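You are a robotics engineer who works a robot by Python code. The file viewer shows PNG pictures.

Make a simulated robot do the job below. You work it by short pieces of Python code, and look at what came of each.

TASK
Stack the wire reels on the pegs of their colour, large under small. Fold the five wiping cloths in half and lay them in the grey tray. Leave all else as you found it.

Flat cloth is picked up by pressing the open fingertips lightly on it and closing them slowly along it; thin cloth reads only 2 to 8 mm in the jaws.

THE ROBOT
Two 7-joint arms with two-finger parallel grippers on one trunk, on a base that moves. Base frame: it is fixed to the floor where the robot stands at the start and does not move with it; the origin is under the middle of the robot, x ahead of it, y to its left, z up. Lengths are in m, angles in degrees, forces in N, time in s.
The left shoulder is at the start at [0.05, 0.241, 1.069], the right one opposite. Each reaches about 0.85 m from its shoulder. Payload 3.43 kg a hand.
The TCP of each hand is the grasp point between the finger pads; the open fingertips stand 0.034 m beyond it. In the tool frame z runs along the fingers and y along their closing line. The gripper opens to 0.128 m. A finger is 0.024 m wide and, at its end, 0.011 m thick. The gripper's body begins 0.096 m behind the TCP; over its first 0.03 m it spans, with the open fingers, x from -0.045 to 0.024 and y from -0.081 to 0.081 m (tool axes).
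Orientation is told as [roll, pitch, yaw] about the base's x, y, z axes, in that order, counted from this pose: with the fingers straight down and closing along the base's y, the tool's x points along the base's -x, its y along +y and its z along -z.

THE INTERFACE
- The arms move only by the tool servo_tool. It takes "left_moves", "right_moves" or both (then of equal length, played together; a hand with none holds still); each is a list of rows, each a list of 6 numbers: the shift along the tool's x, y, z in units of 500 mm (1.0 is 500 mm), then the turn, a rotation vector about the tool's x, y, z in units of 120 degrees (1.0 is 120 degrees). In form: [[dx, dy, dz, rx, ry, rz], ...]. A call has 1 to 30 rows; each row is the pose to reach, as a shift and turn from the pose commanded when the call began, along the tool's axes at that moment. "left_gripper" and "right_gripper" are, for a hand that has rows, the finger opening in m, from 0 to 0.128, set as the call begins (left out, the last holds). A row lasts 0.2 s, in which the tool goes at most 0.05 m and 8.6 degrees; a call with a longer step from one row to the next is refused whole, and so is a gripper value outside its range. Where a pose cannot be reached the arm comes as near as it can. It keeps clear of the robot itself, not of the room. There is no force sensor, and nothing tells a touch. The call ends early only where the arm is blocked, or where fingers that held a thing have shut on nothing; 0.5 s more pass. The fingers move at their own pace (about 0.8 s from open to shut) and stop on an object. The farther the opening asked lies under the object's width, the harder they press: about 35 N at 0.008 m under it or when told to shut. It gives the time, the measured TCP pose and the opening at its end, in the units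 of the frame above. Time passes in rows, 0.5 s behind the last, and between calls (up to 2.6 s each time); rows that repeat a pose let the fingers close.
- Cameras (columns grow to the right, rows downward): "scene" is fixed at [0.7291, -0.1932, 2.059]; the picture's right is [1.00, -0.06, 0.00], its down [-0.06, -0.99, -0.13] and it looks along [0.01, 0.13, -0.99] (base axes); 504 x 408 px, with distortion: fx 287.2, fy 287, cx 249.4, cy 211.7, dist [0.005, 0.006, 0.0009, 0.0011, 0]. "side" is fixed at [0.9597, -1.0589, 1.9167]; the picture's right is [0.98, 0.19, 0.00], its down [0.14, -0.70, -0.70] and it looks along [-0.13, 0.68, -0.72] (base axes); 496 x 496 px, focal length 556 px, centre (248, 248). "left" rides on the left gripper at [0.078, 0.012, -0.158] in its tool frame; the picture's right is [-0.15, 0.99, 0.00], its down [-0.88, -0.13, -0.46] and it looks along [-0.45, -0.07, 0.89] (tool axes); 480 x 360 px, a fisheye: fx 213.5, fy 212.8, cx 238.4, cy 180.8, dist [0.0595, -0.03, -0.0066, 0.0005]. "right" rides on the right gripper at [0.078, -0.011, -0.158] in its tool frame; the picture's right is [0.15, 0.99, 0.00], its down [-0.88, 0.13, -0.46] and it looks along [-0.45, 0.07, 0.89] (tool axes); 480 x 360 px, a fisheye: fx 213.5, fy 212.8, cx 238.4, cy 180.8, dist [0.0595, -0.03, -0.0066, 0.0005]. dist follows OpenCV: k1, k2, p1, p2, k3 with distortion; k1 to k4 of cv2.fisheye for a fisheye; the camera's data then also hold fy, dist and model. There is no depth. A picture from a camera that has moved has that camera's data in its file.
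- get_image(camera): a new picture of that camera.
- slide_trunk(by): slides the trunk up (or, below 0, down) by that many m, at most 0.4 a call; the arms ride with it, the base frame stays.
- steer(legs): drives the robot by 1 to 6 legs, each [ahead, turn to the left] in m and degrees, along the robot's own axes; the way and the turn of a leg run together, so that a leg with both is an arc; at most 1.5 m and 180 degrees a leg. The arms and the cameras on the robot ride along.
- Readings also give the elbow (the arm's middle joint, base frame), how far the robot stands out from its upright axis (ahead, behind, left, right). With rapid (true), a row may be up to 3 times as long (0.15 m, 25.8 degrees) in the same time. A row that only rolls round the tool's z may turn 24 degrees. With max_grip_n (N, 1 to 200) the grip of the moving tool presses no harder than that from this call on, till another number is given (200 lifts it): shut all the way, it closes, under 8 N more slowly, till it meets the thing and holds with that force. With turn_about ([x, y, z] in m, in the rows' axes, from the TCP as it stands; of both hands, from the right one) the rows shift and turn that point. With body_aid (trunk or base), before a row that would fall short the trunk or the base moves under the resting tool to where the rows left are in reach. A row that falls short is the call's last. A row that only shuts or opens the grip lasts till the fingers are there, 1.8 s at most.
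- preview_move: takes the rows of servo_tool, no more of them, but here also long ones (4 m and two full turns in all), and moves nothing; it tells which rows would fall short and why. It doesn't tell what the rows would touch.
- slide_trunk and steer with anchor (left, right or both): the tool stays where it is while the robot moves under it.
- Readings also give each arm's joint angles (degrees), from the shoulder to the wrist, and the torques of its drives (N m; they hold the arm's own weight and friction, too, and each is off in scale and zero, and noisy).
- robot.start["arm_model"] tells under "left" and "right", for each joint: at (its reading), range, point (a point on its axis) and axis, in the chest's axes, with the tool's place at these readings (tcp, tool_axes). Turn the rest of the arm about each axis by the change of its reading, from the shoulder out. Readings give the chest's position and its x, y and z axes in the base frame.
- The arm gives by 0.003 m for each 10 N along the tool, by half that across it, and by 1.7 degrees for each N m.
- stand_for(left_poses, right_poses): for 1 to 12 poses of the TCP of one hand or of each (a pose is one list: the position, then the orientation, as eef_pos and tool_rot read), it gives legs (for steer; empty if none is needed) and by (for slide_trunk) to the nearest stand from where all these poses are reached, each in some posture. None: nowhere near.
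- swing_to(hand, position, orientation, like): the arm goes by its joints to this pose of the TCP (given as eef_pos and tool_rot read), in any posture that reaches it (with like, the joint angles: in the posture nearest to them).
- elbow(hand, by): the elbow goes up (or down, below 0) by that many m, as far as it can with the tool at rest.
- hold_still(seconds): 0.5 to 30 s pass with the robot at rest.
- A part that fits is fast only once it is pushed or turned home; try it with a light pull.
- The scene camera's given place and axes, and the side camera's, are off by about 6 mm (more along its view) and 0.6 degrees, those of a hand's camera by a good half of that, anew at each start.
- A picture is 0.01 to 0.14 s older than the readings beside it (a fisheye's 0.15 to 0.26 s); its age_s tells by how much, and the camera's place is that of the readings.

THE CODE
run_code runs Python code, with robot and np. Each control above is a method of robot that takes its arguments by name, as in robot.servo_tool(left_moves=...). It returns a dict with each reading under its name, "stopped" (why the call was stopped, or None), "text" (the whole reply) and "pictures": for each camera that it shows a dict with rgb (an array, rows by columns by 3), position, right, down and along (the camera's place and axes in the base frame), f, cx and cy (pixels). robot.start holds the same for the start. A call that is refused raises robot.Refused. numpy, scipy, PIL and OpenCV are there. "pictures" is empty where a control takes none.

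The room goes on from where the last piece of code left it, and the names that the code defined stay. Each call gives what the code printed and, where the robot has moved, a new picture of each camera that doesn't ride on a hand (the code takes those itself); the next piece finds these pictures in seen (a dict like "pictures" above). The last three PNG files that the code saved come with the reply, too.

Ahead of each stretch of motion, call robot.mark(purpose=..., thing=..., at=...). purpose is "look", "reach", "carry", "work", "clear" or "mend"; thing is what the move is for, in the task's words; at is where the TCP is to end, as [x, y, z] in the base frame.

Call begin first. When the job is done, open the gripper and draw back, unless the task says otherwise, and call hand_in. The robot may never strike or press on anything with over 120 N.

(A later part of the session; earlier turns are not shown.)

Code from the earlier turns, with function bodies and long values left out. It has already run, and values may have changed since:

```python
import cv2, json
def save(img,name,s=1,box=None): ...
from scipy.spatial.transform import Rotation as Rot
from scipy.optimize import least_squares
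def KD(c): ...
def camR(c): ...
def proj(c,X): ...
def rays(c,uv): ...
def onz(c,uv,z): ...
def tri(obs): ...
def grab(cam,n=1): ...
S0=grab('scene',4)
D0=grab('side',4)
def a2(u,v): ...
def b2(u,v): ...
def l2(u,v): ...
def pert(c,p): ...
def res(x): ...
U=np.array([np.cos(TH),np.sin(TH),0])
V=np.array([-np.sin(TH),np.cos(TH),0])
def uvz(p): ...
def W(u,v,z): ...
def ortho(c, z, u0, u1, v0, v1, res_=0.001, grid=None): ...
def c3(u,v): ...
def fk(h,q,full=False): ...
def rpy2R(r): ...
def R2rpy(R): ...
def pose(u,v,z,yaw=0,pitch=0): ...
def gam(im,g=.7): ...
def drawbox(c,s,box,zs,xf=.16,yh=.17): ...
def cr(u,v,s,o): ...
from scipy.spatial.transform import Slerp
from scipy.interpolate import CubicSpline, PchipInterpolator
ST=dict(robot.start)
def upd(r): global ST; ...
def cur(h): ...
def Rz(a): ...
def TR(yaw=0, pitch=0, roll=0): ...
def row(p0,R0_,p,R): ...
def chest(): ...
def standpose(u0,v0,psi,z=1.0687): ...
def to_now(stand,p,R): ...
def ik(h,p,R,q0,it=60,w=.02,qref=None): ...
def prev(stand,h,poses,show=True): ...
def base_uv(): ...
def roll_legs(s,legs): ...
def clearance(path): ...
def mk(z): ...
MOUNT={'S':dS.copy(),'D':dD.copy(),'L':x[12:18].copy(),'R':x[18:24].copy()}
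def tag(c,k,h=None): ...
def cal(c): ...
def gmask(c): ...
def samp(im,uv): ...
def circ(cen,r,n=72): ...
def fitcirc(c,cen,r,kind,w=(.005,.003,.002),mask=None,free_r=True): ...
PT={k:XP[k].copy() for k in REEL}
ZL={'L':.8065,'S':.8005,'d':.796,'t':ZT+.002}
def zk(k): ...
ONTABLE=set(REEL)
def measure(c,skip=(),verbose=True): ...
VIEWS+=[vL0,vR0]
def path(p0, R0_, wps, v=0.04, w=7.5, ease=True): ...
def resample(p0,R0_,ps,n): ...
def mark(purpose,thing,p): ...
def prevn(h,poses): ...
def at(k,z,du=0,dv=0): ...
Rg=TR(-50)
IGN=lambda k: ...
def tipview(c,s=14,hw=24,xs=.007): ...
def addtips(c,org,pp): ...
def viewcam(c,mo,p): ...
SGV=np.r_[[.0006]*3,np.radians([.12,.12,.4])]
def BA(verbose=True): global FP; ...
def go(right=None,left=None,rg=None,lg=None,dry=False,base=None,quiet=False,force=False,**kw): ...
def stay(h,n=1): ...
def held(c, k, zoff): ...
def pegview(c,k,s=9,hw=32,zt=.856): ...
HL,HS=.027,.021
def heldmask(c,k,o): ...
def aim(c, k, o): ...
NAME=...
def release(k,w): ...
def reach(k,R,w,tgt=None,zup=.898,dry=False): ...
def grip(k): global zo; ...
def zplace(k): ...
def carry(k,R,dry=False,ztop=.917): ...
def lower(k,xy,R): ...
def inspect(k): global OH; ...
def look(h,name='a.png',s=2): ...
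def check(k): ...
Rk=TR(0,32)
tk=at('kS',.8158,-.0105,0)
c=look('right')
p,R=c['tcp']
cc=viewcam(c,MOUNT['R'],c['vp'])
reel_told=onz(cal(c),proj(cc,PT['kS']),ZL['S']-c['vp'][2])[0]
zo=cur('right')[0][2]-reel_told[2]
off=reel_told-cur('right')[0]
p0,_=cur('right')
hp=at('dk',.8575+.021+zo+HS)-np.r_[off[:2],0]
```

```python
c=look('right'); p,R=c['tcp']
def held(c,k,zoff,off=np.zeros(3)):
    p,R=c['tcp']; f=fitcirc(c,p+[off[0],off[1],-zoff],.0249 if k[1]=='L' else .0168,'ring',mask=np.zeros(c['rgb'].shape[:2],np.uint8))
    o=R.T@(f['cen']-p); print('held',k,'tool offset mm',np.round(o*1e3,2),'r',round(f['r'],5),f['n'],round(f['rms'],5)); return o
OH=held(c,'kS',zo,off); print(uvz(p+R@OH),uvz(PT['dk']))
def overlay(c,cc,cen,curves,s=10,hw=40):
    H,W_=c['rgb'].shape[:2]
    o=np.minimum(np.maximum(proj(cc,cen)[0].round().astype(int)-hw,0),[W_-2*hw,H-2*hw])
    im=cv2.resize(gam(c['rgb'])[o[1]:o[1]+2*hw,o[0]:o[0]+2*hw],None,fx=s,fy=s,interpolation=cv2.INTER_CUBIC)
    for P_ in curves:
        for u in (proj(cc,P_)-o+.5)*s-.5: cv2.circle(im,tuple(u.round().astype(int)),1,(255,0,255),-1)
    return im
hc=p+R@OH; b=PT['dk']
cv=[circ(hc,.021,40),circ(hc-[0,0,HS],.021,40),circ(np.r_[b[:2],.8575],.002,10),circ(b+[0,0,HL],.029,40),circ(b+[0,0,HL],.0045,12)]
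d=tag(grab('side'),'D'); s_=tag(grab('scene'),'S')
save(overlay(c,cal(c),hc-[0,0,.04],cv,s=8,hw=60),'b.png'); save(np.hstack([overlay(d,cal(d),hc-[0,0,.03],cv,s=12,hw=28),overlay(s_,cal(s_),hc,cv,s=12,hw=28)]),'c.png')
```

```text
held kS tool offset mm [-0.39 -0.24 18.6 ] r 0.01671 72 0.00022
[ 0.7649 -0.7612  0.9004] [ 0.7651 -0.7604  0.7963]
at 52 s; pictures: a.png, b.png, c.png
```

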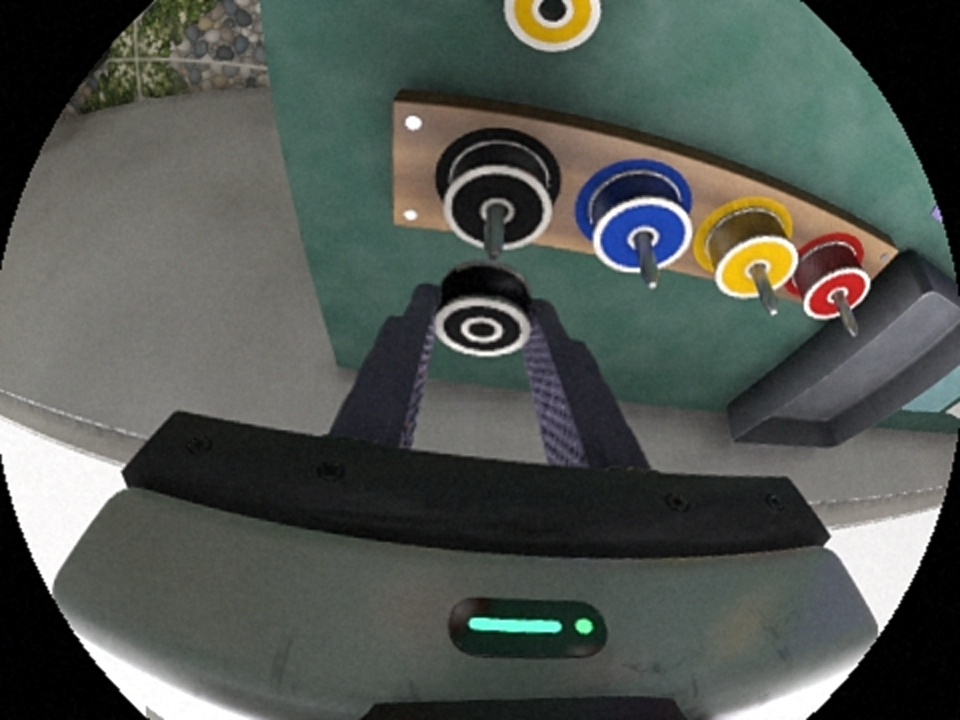

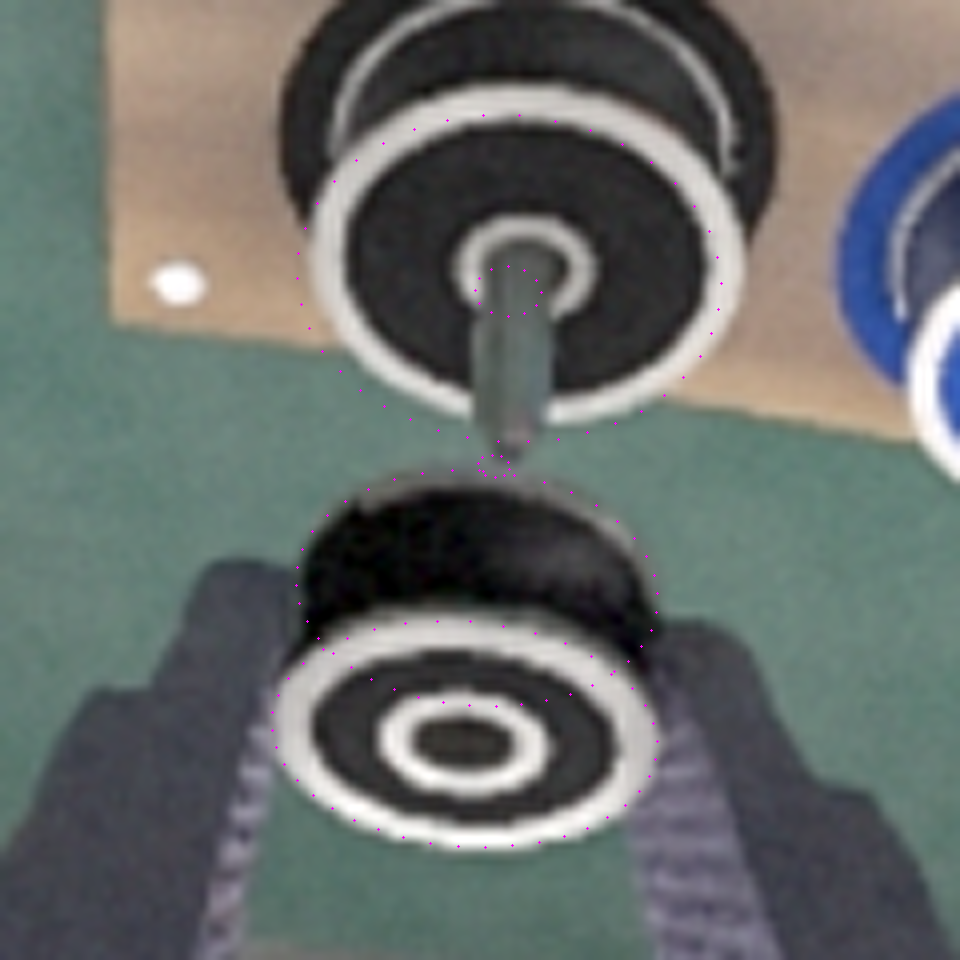

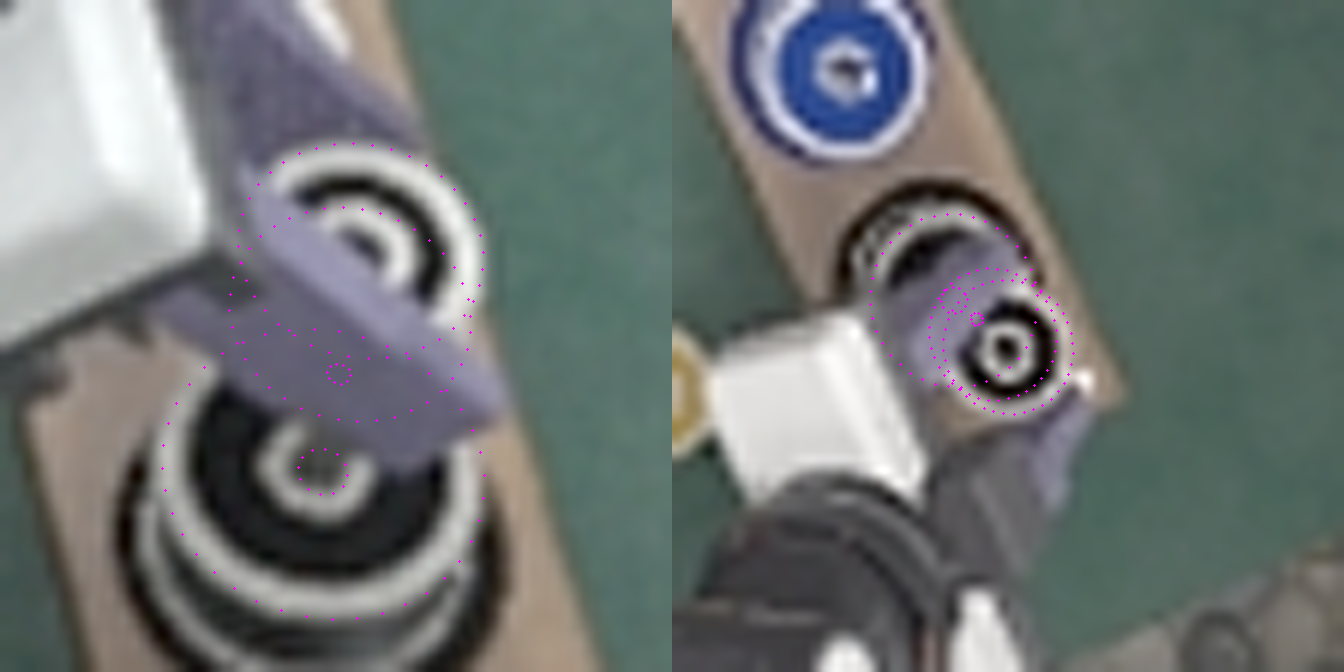

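```python
LM={}
for k in 'rybk':
    fs=[fitcirc(v_,PT['d'+k]+[0,0,HL],.0242,'ring') for v_ in (d,s_)]
    print(k,[None if f is None else (np.round(uvz(f['cen']-PT['d'+k])[:2]*1e3,1),f['n']) for f in fs])
    LM[k]=PT['d'+k]+[0,0,HL]
for v_ in (d,s_):
    f=fitcirc(v_,hc,.016,'ring'); print('held in',v_['k'],uvz(f['cen']),f['n'])
def localfix(c,mask,keys='rybk',extra=()):
    ob=[]
    for k in keys:
        f=fitcirc(c,LM[k],.0247,'ring',mask=mask)
        if f and f['n']>=40: ob.append((LM[k],f['uv'],.5)); print(' ',k,np.round(uvz(f['cen']-LM[k])[:2]*1e3,1),round(f['r'],4),f['n'],end=';')
    for k in ONTABLE:
        f=fitcirc(c,PT[k],.0167,'ring',mask=mask)
        if f and f['n']>=40: ob.append((PT[k],f['uv'],.25)); print(' ',k,np.round(uvz(f['cen']-PT[k])[:2]*1e3,1),round(f['r'],4),f['n'],end=';')
    ob+=list(extra); print()
    s=least_squares(lambda p:np.r_[p/SGV,np.concatenate([(proj(viewcam(c,MOUNT['R'],p),X)[0]-uv)/sg for X,uv,sg in ob])],np.zeros(6),x_scale=.001)
    c['vp']=s.x; print('view',np.round(s.x*1e3,2),'rms',np.round(np.sqrt(np.mean(s.fun**2)),2)); return s.x
vp=localfix(c,heldmask(c,'kS',OH))
cc=viewcam(c,MOUNT['R'],vp); hole=p+vp[:3]+Rot.from_rotvec(R@vp[3:]).apply(R@OH); print('hole',uvz(hole),'peg',uvz(PT['dk']))
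cv=[circ(hole,.021,40),circ(hole-[0,0,HS],.021,40),circ(np.r_[b[:2],.859],.002,10),circ(b+[0,0,HL],.029,40),circ(b+[0,0,HL],.0045,12)]
save(overlay(c,cc,hc-[0,0,.04],cv,s=8,hw=60),'b.png')
```

```text
r [(array([0.1, 0.2]), 68), (array([ 0.2, -0.8]), 69)]
y [(array([1.7, 1.4]), 34), (array([0.5, 0.3]), 72)]
b [(array([ 4.1, -1.5]), 24), (array([-1.1, -0. ]), 69)]
k [(array([-0.4,  1.5]), 48), (array([-1.5,  2.8]), 38)]
held in D [ 0.7637 -0.762   0.9004] 37
held in S [ 0.7642 -0.7621  0.9004] 58
  r [-4.4 -0.3] 0.0243 65;  y [-3.8  1.2] 0.0245 67;  b [-4.9  1.2] 0.0247 67;  k [-4.3  1.7] 0.0247 67;  yS [-3.8  1. ] 0.0168 41;
view [ 3.16 -0.03  0.74  1.46 -3.44  1.52] rms 1.55
hole [ 0.7679 -0.7624  0.9012] peg [ 0.7651 -0.7604  0.7963]
at 52 s; pictures: b.png
```

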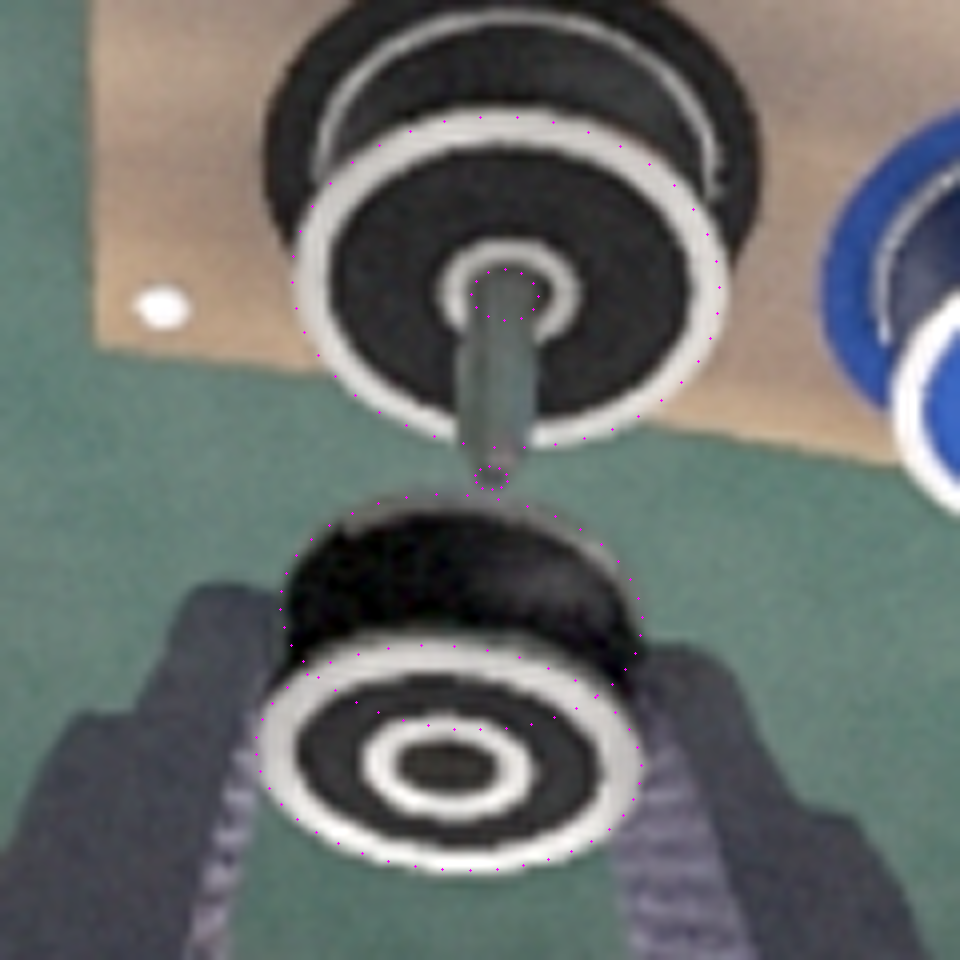

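```python
cA=look('right',None); print(np.abs(cA['rgb'].astype(int)-c['rgb']).mean(),cA['age_s'],cA['position']-c['position']); localfix(cA,heldmask(cA,'kS',OH))
r=upd(robot.hold_still(seconds=.5)); print(uvz(cur('right')[0]),ST['time'])
c=look('right'); p,R=c['tcp']; OH=held(c,'kS',zo,off); vp=localfix(c,heldmask(c,'kS',OH))
hole=p+vp[:3]+Rot.from_rotvec(R@vp[3:]).apply(R@OH); print('hole',uvz(hole),'peg',uvz(PT['dk']))
d=tag(grab('side'),'D'); s_=tag(grab('scene'),'S')
for v_ in (d,s_):
    f=fitcirc(v_,hc,.016,'ring'); print('held in',v_['k'],uvz(f['cen']),f['n'])
```

```text
6.838800154320988 0.213 [0. 0. 0.]
  r [-4.3 -0.3] 0.0243 65;  y [-3.8  1.2] 0.0245 67;  b [-4.9  1.2] 0.0247 67;  k [-4.3  1.7] 0.0247 67;  yS [-3.8  1. ] 0.0168 41;
view [ 3.15 -0.05  0.75  1.46 -3.42  1.5 ] rms 1.55
[ 0.7552 -0.761   0.9162] 52.9
held kS tool offset mm [-0.37 -0.25 18.57] r 0.01671 72 0.00022
  r [0.7 0.7] 0.0245 66;  y [1.  1.6] 0.0246 67;  b [-0.2  1. ] 0.0248 67;  k [0.4 1.1] 0.0248 67;  yS [0.4 0.4] 0.0168 45;
view [-0.04 -0.52 -0.18  0.93  0.38  0.16] rms 0.54
hole [ 0.7651 -0.7617  0.9004] peg [ 0.7651 -0.7604  0.7963]
held in D [ 0.7644 -0.7619  0.9004] 37
held in S [ 0.7648 -0.7623  0.9004] 56
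at 53 s; pictures: scene, side, a.png
```

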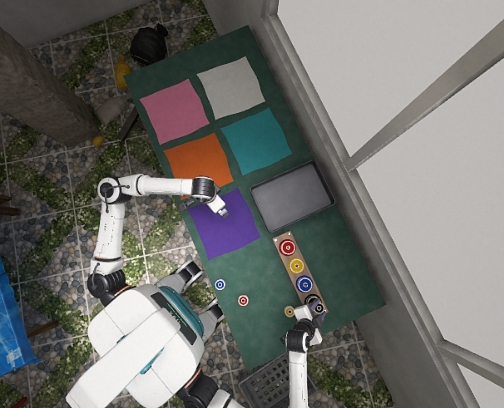

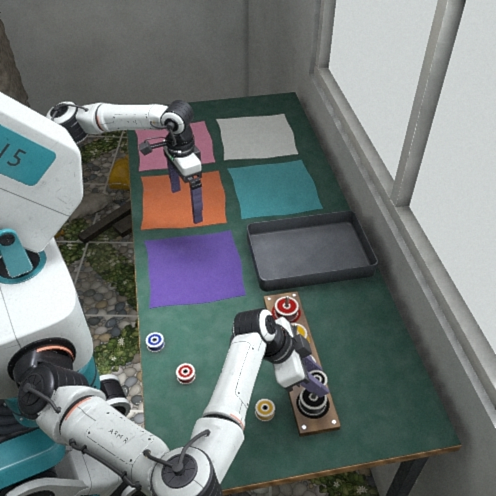

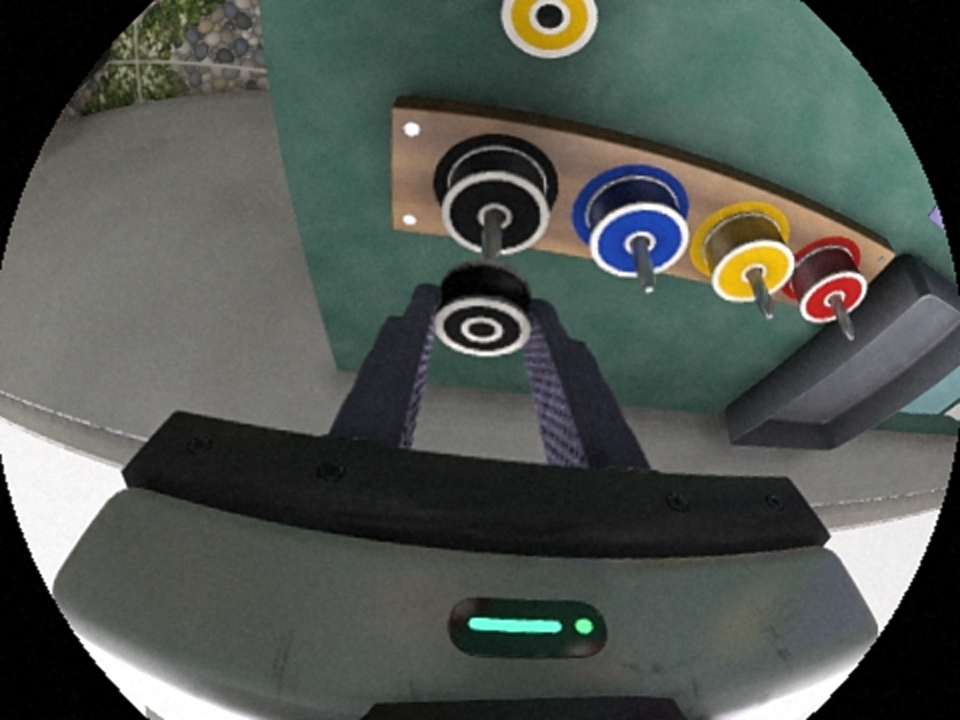

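```python
def lower(k,xy,R,off=np.zeros(3)):
    z0=cur('right')[0][2]; z1=zplace(k); zt=.859+zo+HS
    zs=list(np.linspace(z0,zt+.002,2+int((z0-zt)/.012))[1:])+[zt-.006]; n=int(np.ceil((zs[-1]-z1-.003)/.014)); zs+=list(np.linspace(zs[-1],z1+.003,n+1)[1:])+[z1]
    r=go(right=[(np.r_[xy,z],R) for z in zs]); c=look('right','b.png'); o2=held(c,k,zo,off)
    assert not r['stopped'] and abs(cur('right')[0][2]-z1)<.002 and np.linalg.norm(o2-OH)<.0025
xy=(p+.0002*U+.0015*V)[:2]
lower('kS',xy,Rk,off)
```

```text
right uvz [ 0.7546 -0.7595  0.8621] err mm [-0.8  0.   1.5] deg [ 0.2 -0.  -0. ] w 0.0406 q [115.8, 65.3, -122.1, 116.9, -116.1, 67.0, -103.9]
held kS tool offset mm [-0.34 -0.34 18.59] r 0.01674 69 0.00019
at 54 s; pictures: scene, side, b.png
```

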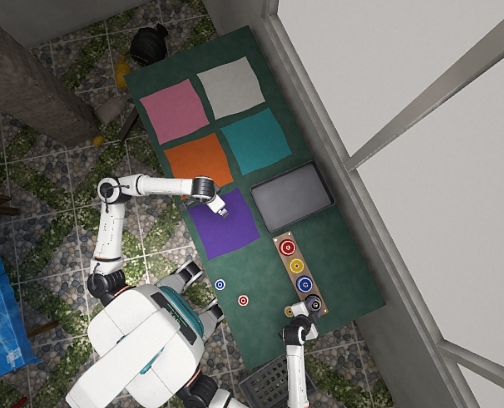

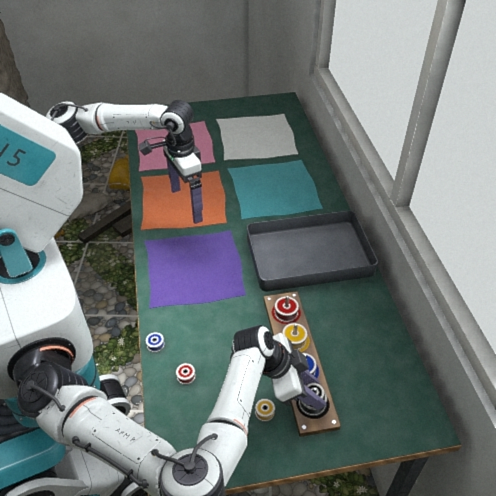

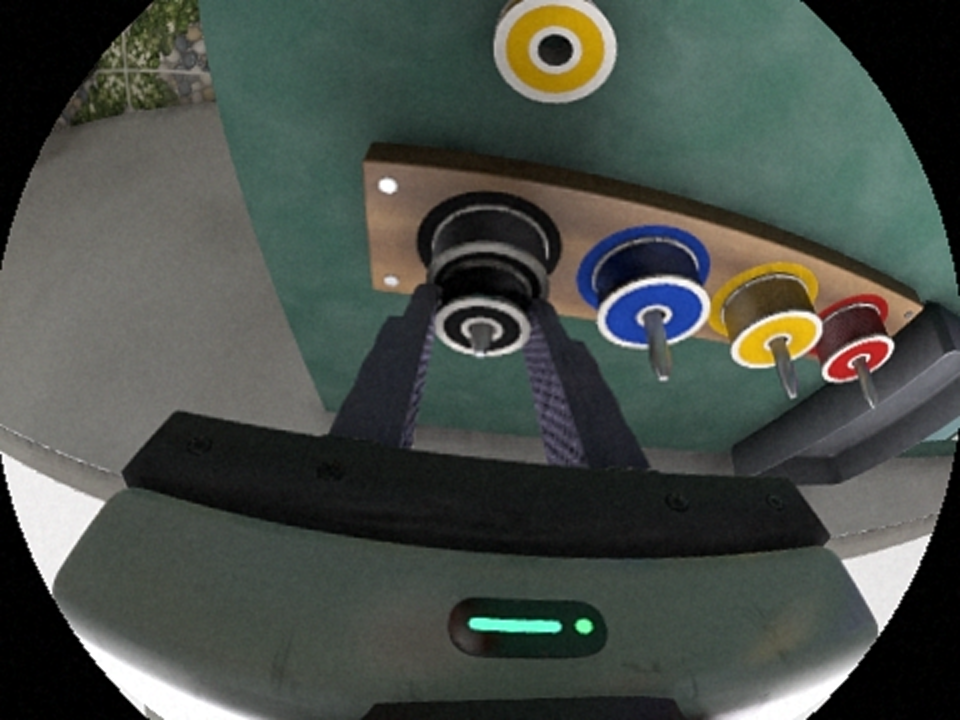

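```python
def path(p0,R0_,wps,v=.04,w=7.5,settle=False,n=None):
    P_=np.array([p0]+[a for a,b in wps]); Rs=[R0_]+[b for a,b in wps]
    d=[max(np.linalg.norm(P_[i+1]-P_[i])/v,np.degrees(Rot.from_matrix(Rs[i].T@Rs[i+1]).magnitude())/w,1e-3) for i in range(len(wps))]
    t=np.r_[0,np.cumsum(d)]; sp=PchipInterpolator(t,uvz(P_)); sl=Slerp(t,Rot.from_matrix(Rs))
    tt=np.linspace(0,t[-1],400); Qd=sp(tt); Rd=sl(tt)
    ds=np.maximum(np.linalg.norm(np.diff(Qd,axis=0),axis=1)/v,np.degrees((Rd[:-1].inv()*Rd[1:]).magnitude())/w)+1e-9
    s_=np.r_[0,np.cumsum(ds)]; L=s_[-1]
    if n is None: n=max(3,int(np.ceil(L+(1.9 if settle else 1.0))))
    wt=np.ones(n); wt[0]=.6
    if settle: wt[-2]=.45; wt[-1]=.05
    else: wt[-1]=.4
    ss=np.cumsum(wt)/wt.sum()*L; ti=np.clip(np.interp(ss,s_,tt),0,t[-1])
    return [(W(*q),R) for q,R in zip(sp(ti),sl(ti).as_matrix())]
def carry(k,R,dry=False):
    p0,R0_=cur('right'); hp=at('d'+k[0],.859+.010+zo+HS)
    Rm=Slerp([0,1],Rot.from_matrix([R0_,R]))(.7).as_matrix()
    ps=path(p0,R0_,[(p0+[0,0,.05]+.06*(hp-p0)*[1,1,0],R0_),(np.r_[(.5*p0+.5*hp)[:2],hp[2]+.01],Rm),(hp,R)],settle=True)
    if not dry: mark('carry',NAME[k],np.r_[hp[:2],zplace(k)])
    go(right=ps,dry=dry)
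def inspect(k):
    global OH
    c=look('right'); p,R=c['tcp']; OH=held(c,k,zo); vp=localfix(c,heldmask(c,k,OH),keys=[j for j in 'rybk' if j!=k[0] and j+'S' in ONTABLE])
    hole=p+vp[:3]+Rot.from_rotvec(R@vp[3:]).apply(R@OH); print('hole',uvz(hole),'peg',uvz(PT['d'+k[0]]))
    f=fitcirc(c,LM[k[0]],.0248,'ring',mask=heldmask(c,k,OH),free_r=False,w=(.003,.002,.002))
    if f: print('large reel below (told)',uvz(f['cen']),f['n'],'hole (told)',uvz(p+R@OH))
    return (p+PT['d'+k[0]]-hole)[:2]
ZG=.8152
release('kS',.062)
reach('yS',Rg,.064,zup=.9); o=check('yS')
assert np.abs(o[:2]).max()<.004
grip('yS'); carry('yS',Rg); xy=inspect('yS')
```

```text
right uvz [ 0.7545 -0.7595  0.8607] err mm [-0.1  0.  -1.4] deg [-0.1 -0.  -0.1] w 0.0617 q [115.7, 65.3, -122.2, 117.0, -116.3, 67.0, -103.8]
right uvz [ 0.6588 -0.7532  0.8151] err mm [-0.3 -0.8 -0.1] deg [-0.4  0.2 -0.1] w 0.0647 q [111.3, 61.2, -120.0, 109.5, -83.8, 76.7, -67.0]
reel in tool mm [ 1.4  1.  15. ] 0.016627515493190678
right uvz [ 0.6588 -0.7532  0.815 ] err mm [ 0.   0.  -0.1] deg [0.  0.  0.5] w 0.0406 q [111.3, 61.2, -119.9, 109.5, -83.9, 76.7, -67.5]
right uvz [ 0.7667 -0.5903  0.9061] err mm [ 1.5 -0.5  1.2] deg [ 0.1 -0.2 -0.2] w 0.0403 q [108.8, 24.9, -110.7, 65.0, -69.5, 86.1, -75.3]
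held yS tool offset mm [ 0.24  0.26 14.88] r 0.01683 72 0.0001
  r [ 1.1 -0.8] 0.0248 72;  rS [ 0.4 -1.2] 0.0167 72;
view [-0.75  0.28 -0.23 -0.23  0.54  1.64] rms 0.58
hole [ 0.7662 -0.5894  0.891 ] peg [ 0.7652 -0.5898  0.7963]
large reel below (told) [ 0.7664 -0.59    0.8233] 35 hole (told) [ 0.7668 -0.59    0.8912]
at 62 s; pictures: scene, side, a.png
```

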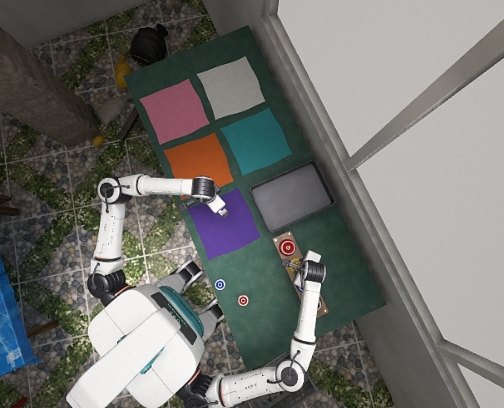

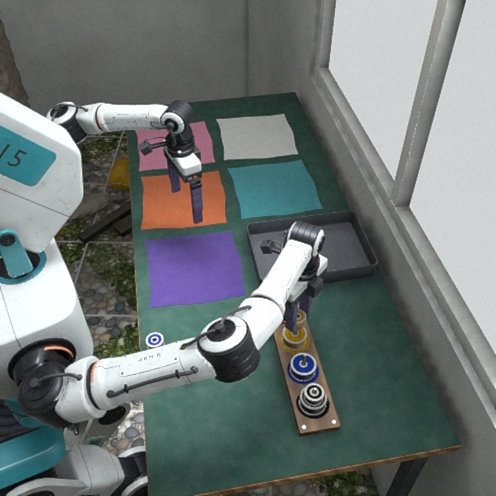

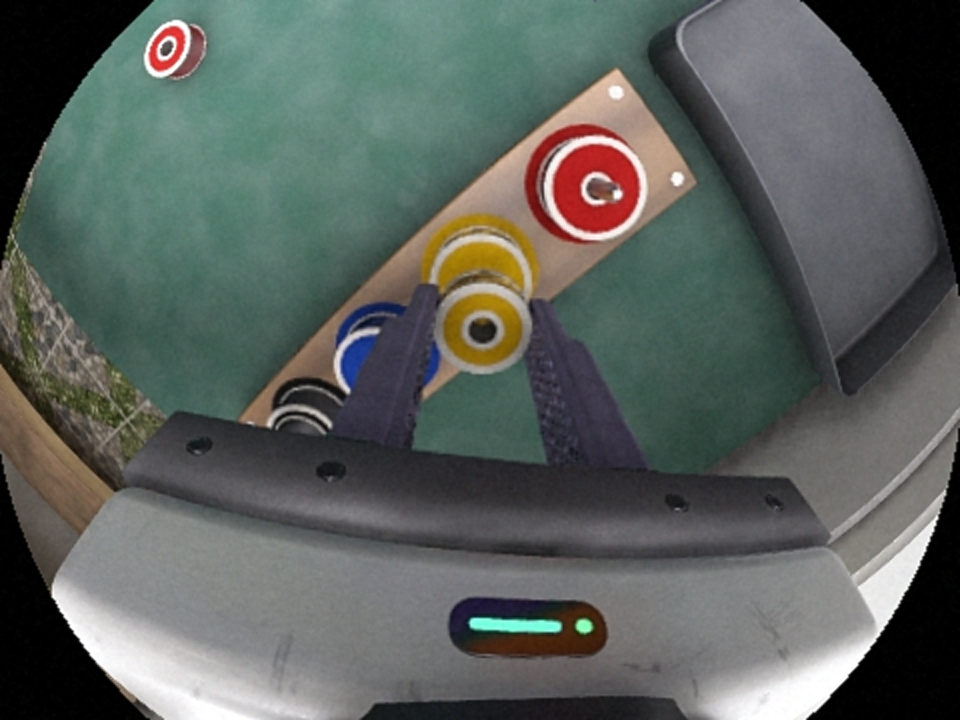

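```python
lower('yS',xy,Rg); release('yS',.064)
reach('bS',Rg,.064,zup=.9); o=check('bS')
assert np.abs(o[:2]).max()<.004
grip('bS'); carry('bS',Rg); xy=inspect('bS')
```

```text
right uvz [ 0.7652 -0.5909  0.8611] err mm [-0.5 -0.2  1.1] deg [ 0.2  0.1 -0.1] w 0.0403 q [105.5, 25.3, -113.3, 66.9, -70.2, 80.8, -74.8]
held yS tool offset mm [ 0.26  0.23 14.88] r 0.01683 72 0.00011
right uvz [ 0.7652 -0.5909  0.8598] err mm [ 0.   0.  -1.3] deg [0. 0. 0.] w 0.0644 q [105.5, 25.4, -113.3, 67.0, -70.3, 80.7, -74.7]
right uvz [ 0.4342 -0.5288  0.815 ] err mm [-0.9 -0.5 -0.2] deg [-0.  -0.1  0.2] w 0.0644 q [114.4, 13.0, -114.0, 125.6, -79.5, 62.3, -7.2]
reel in tool mm [-0.5  1.5 14.9] 0.016851960766728583
right uvz [ 0.4342 -0.5288  0.8151] err mm [0.  0.  0.1] deg [-0.   0.   0.1] w 0.0403 q [114.4, 13.0, -114.0, 125.6, -79.5, 62.3, -7.3]
right uvz [ 0.7656 -0.6759  0.9051] err mm [ 0.4 -0.9  0.1] deg [-0.2 -0.1 -0.2] w 0.0403 q [112.3, 38.1, -113.9, 75.1, -70.8, 85.6, -79.1]
held bS tool offset mm [-0.19  0.1  14.98] r 0.01683 72 0.00011
  r [ 0.9 -0.6] 0.0248 70;
view [-0.24  0.15  0.08 -0.13  0.42 -3.82] rms 0.32
hole [ 0.7657 -0.6758  0.8902] peg [ 0.7652 -0.6751  0.7963]
large reel below (told) [ 0.7652 -0.6757  0.8233] 35 hole (told) [ 0.7658 -0.6761  0.8901]
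at 71 s; pictures: scene, side, b.png, a.png
```

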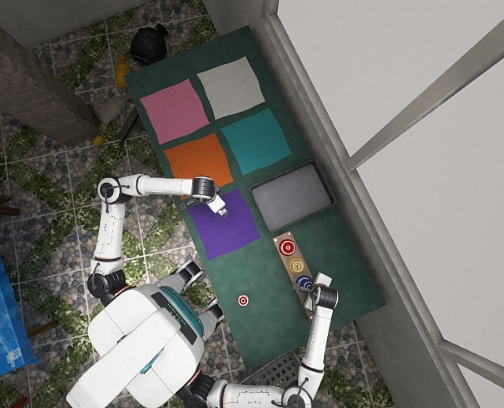

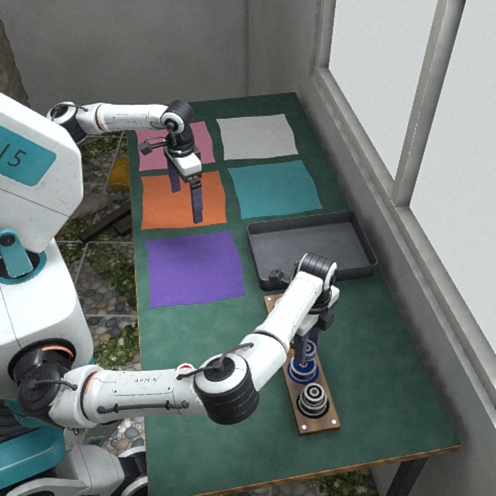

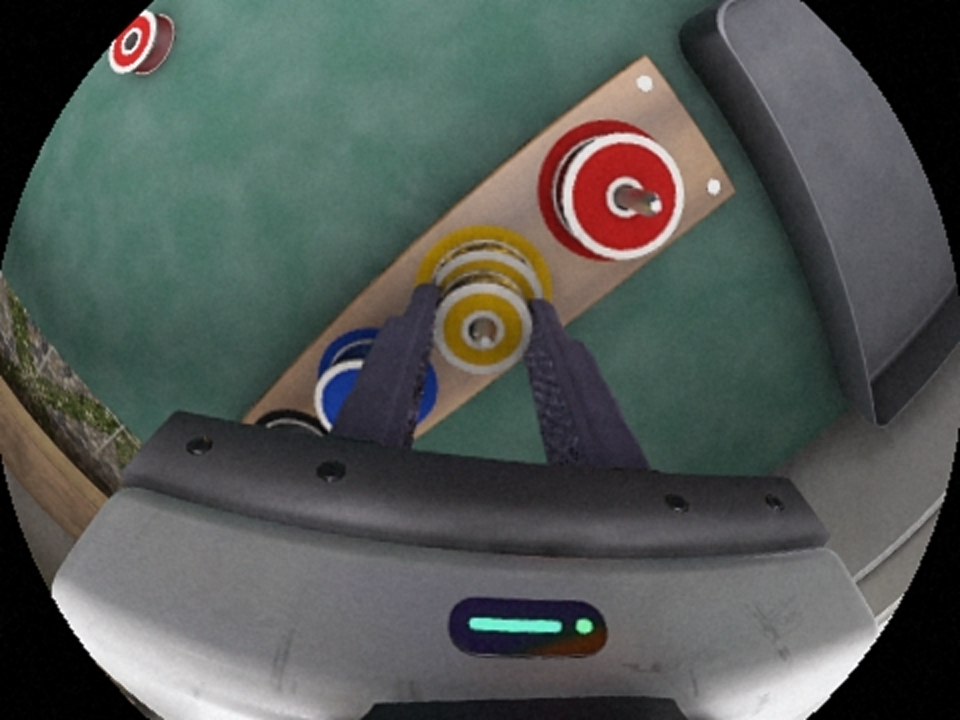

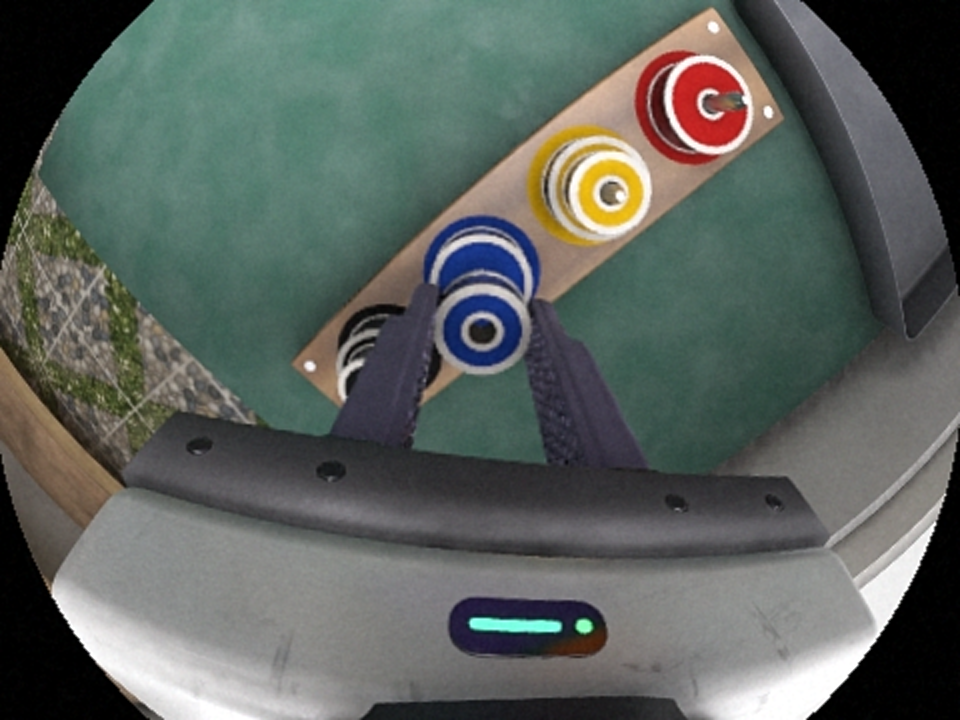

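```python
def zplace(k): return ZL['d']+zo+HL+HS+.0022
lower('bS',xy,Rg); release('bS',.064)
reach('rS',Rg,.064,zup=.9); o=check('rS')
assert np.abs(o[:2]).max()<.004
grip('rS'); carry('rS',Rg)
c=look('right'); p,R=c['tcp']; OH=held(c,'rS',zo)
f=fitcirc(c,LM['r'],.0248,'ring',mask=heldmask(c,'rS',OH),free_r=False,w=(.003,.002,.002))
print('large reel below (told)',uvz(f['cen']),f['n'],'hole (told)',uvz(p+R@OH),'peg',uvz(PT['dr']))
```

```text
right uvz [ 0.7656 -0.6747  0.8614] err mm [ 0.4  0.4 -0.1] deg [-0.1  0.4  0.3] w 0.0403 q [108.9, 38.0, -116.3, 76.0, -71.6, 80.4, -79.3]
held bS tool offset mm [-0.3   0.1  14.98] r 0.0168 72 0.00012
right uvz [ 0.7654 -0.675   0.8614] err mm [-0.1 -0.3  0. ] deg [-0.  -0.1  0. ] w 0.0644 q [108.9, 38.1, -116.3, 76.0, -71.7, 80.4, -79.3]
right uvz [ 0.4982 -0.6287  0.8143] err mm [-0.2  0.7 -0.9] deg [ 0.  0. -0.] w 0.0644 q [114.6, 38.7, -119.9, 133.1, -84.9, 67.2, -23.6]
reel in tool mm [-1.5  0.5 14.2] 0.016798602361676816
right uvz [ 0.4983 -0.6287  0.8143] err mm [ 0.1 -0.   0. ] deg [ 0.1 -0.   0. ] w 0.0409 q [114.6, 38.8, -119.9, 133.1, -84.9, 67.2, -23.6]
right uvz [ 0.766  -0.5054  0.9053] err mm [ 0.4 -0.7  1.1] deg [ 0.1 -0.  -0. ] w 0.0409 q [105.4, 8.9, -109.8, 47.4, -67.1, 87.9, -76.4]
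held rS tool offset mm [-0.57  0.35 14.18] r 0.0168 72 0.00012
large reel below (told) [ 0.7681 -0.5056  0.8233] 34 hole (told) [ 0.7666 -0.5056  0.8911] peg [ 0.7656 -0.5047  0.7963]
at 80 s; pictures: scene, side, b.png, a.png
```

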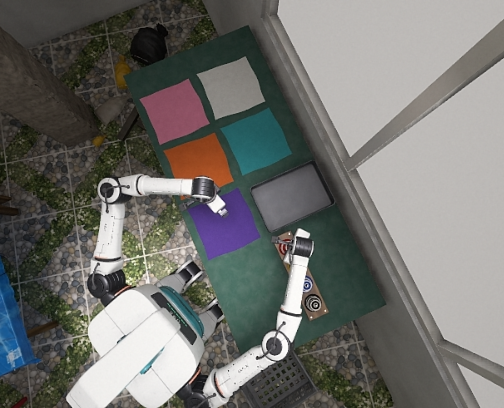

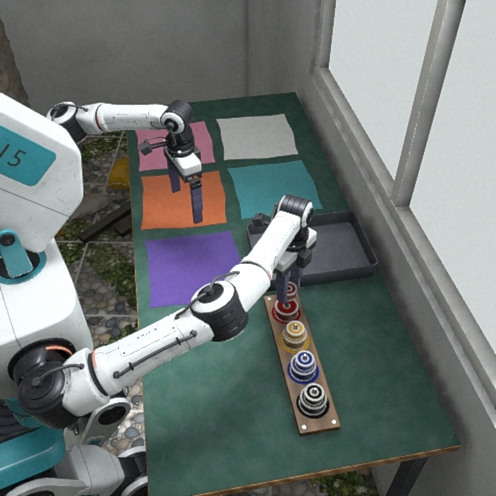

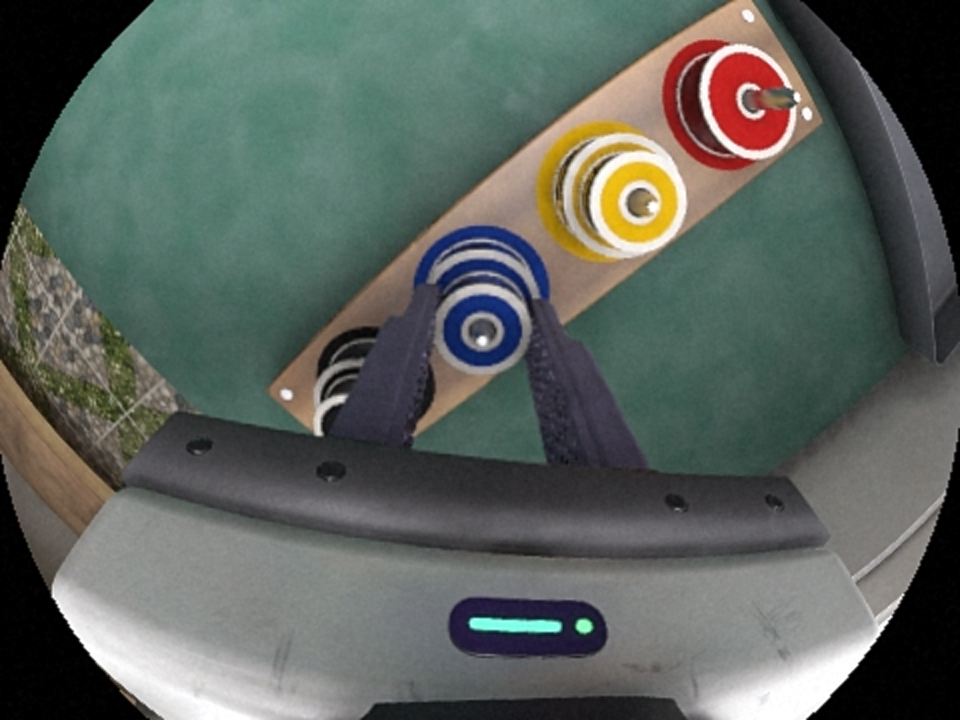

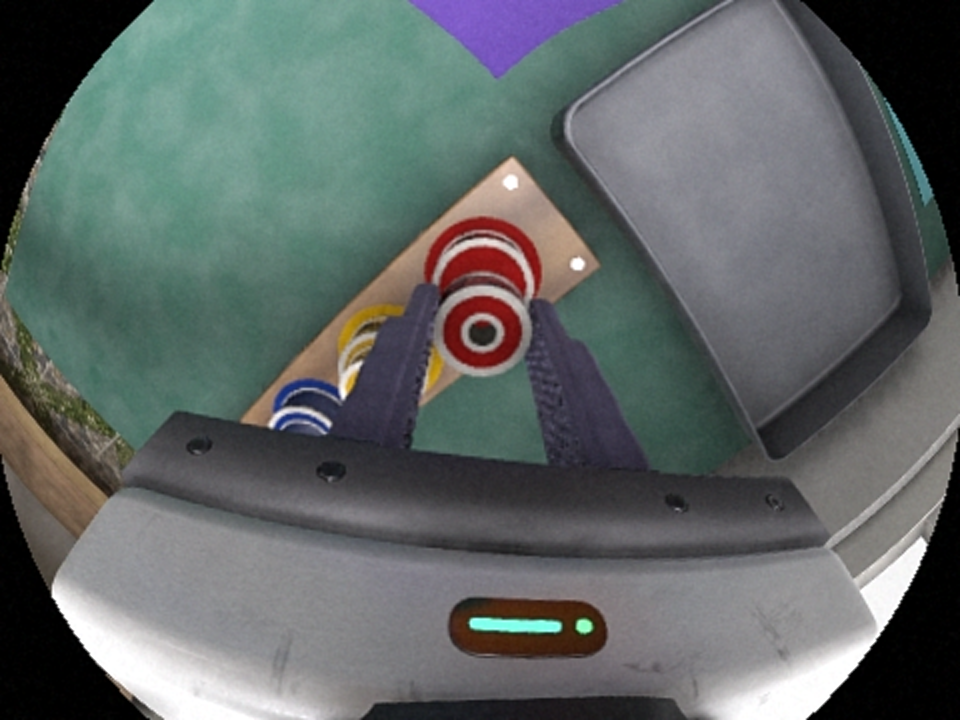

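```python
cT=c
lower('rS',(p+.0006*U)[:2],Rg); release('rS',.064)
S2=tag(grab('scene',3),'S'); D2=tag(grab('side',3),'D')
save(gam(D0['rgb']),'a.png',7,(235,200,390,300)); save(gam(S0['rgb']),'c.png',10,(242,152,344,240))
```

```text
right uvz [ 0.7658 -0.5049  0.8607] err mm [-0.8  0.5  0. ] deg [ 0.1 -0.  -0. ] w 0.0409 q [101.5, 9.6, -110.8, 49.5, -69.1, 83.4, -75.2]
held rS tool offset mm [-0.55  0.17 14.18] r 0.01679 72 0.00013
right uvz [ 0.7662 -0.5053  0.8606] err mm [ 0.5 -0.4 -0.1] deg [0. 0. 0.] w 0.064 q [101.5, 9.6, -110.8, 49.5, -69.1, 83.4, -75.3]
at 82 s; pictures: scene, side, b.png, a.png, c.png
```

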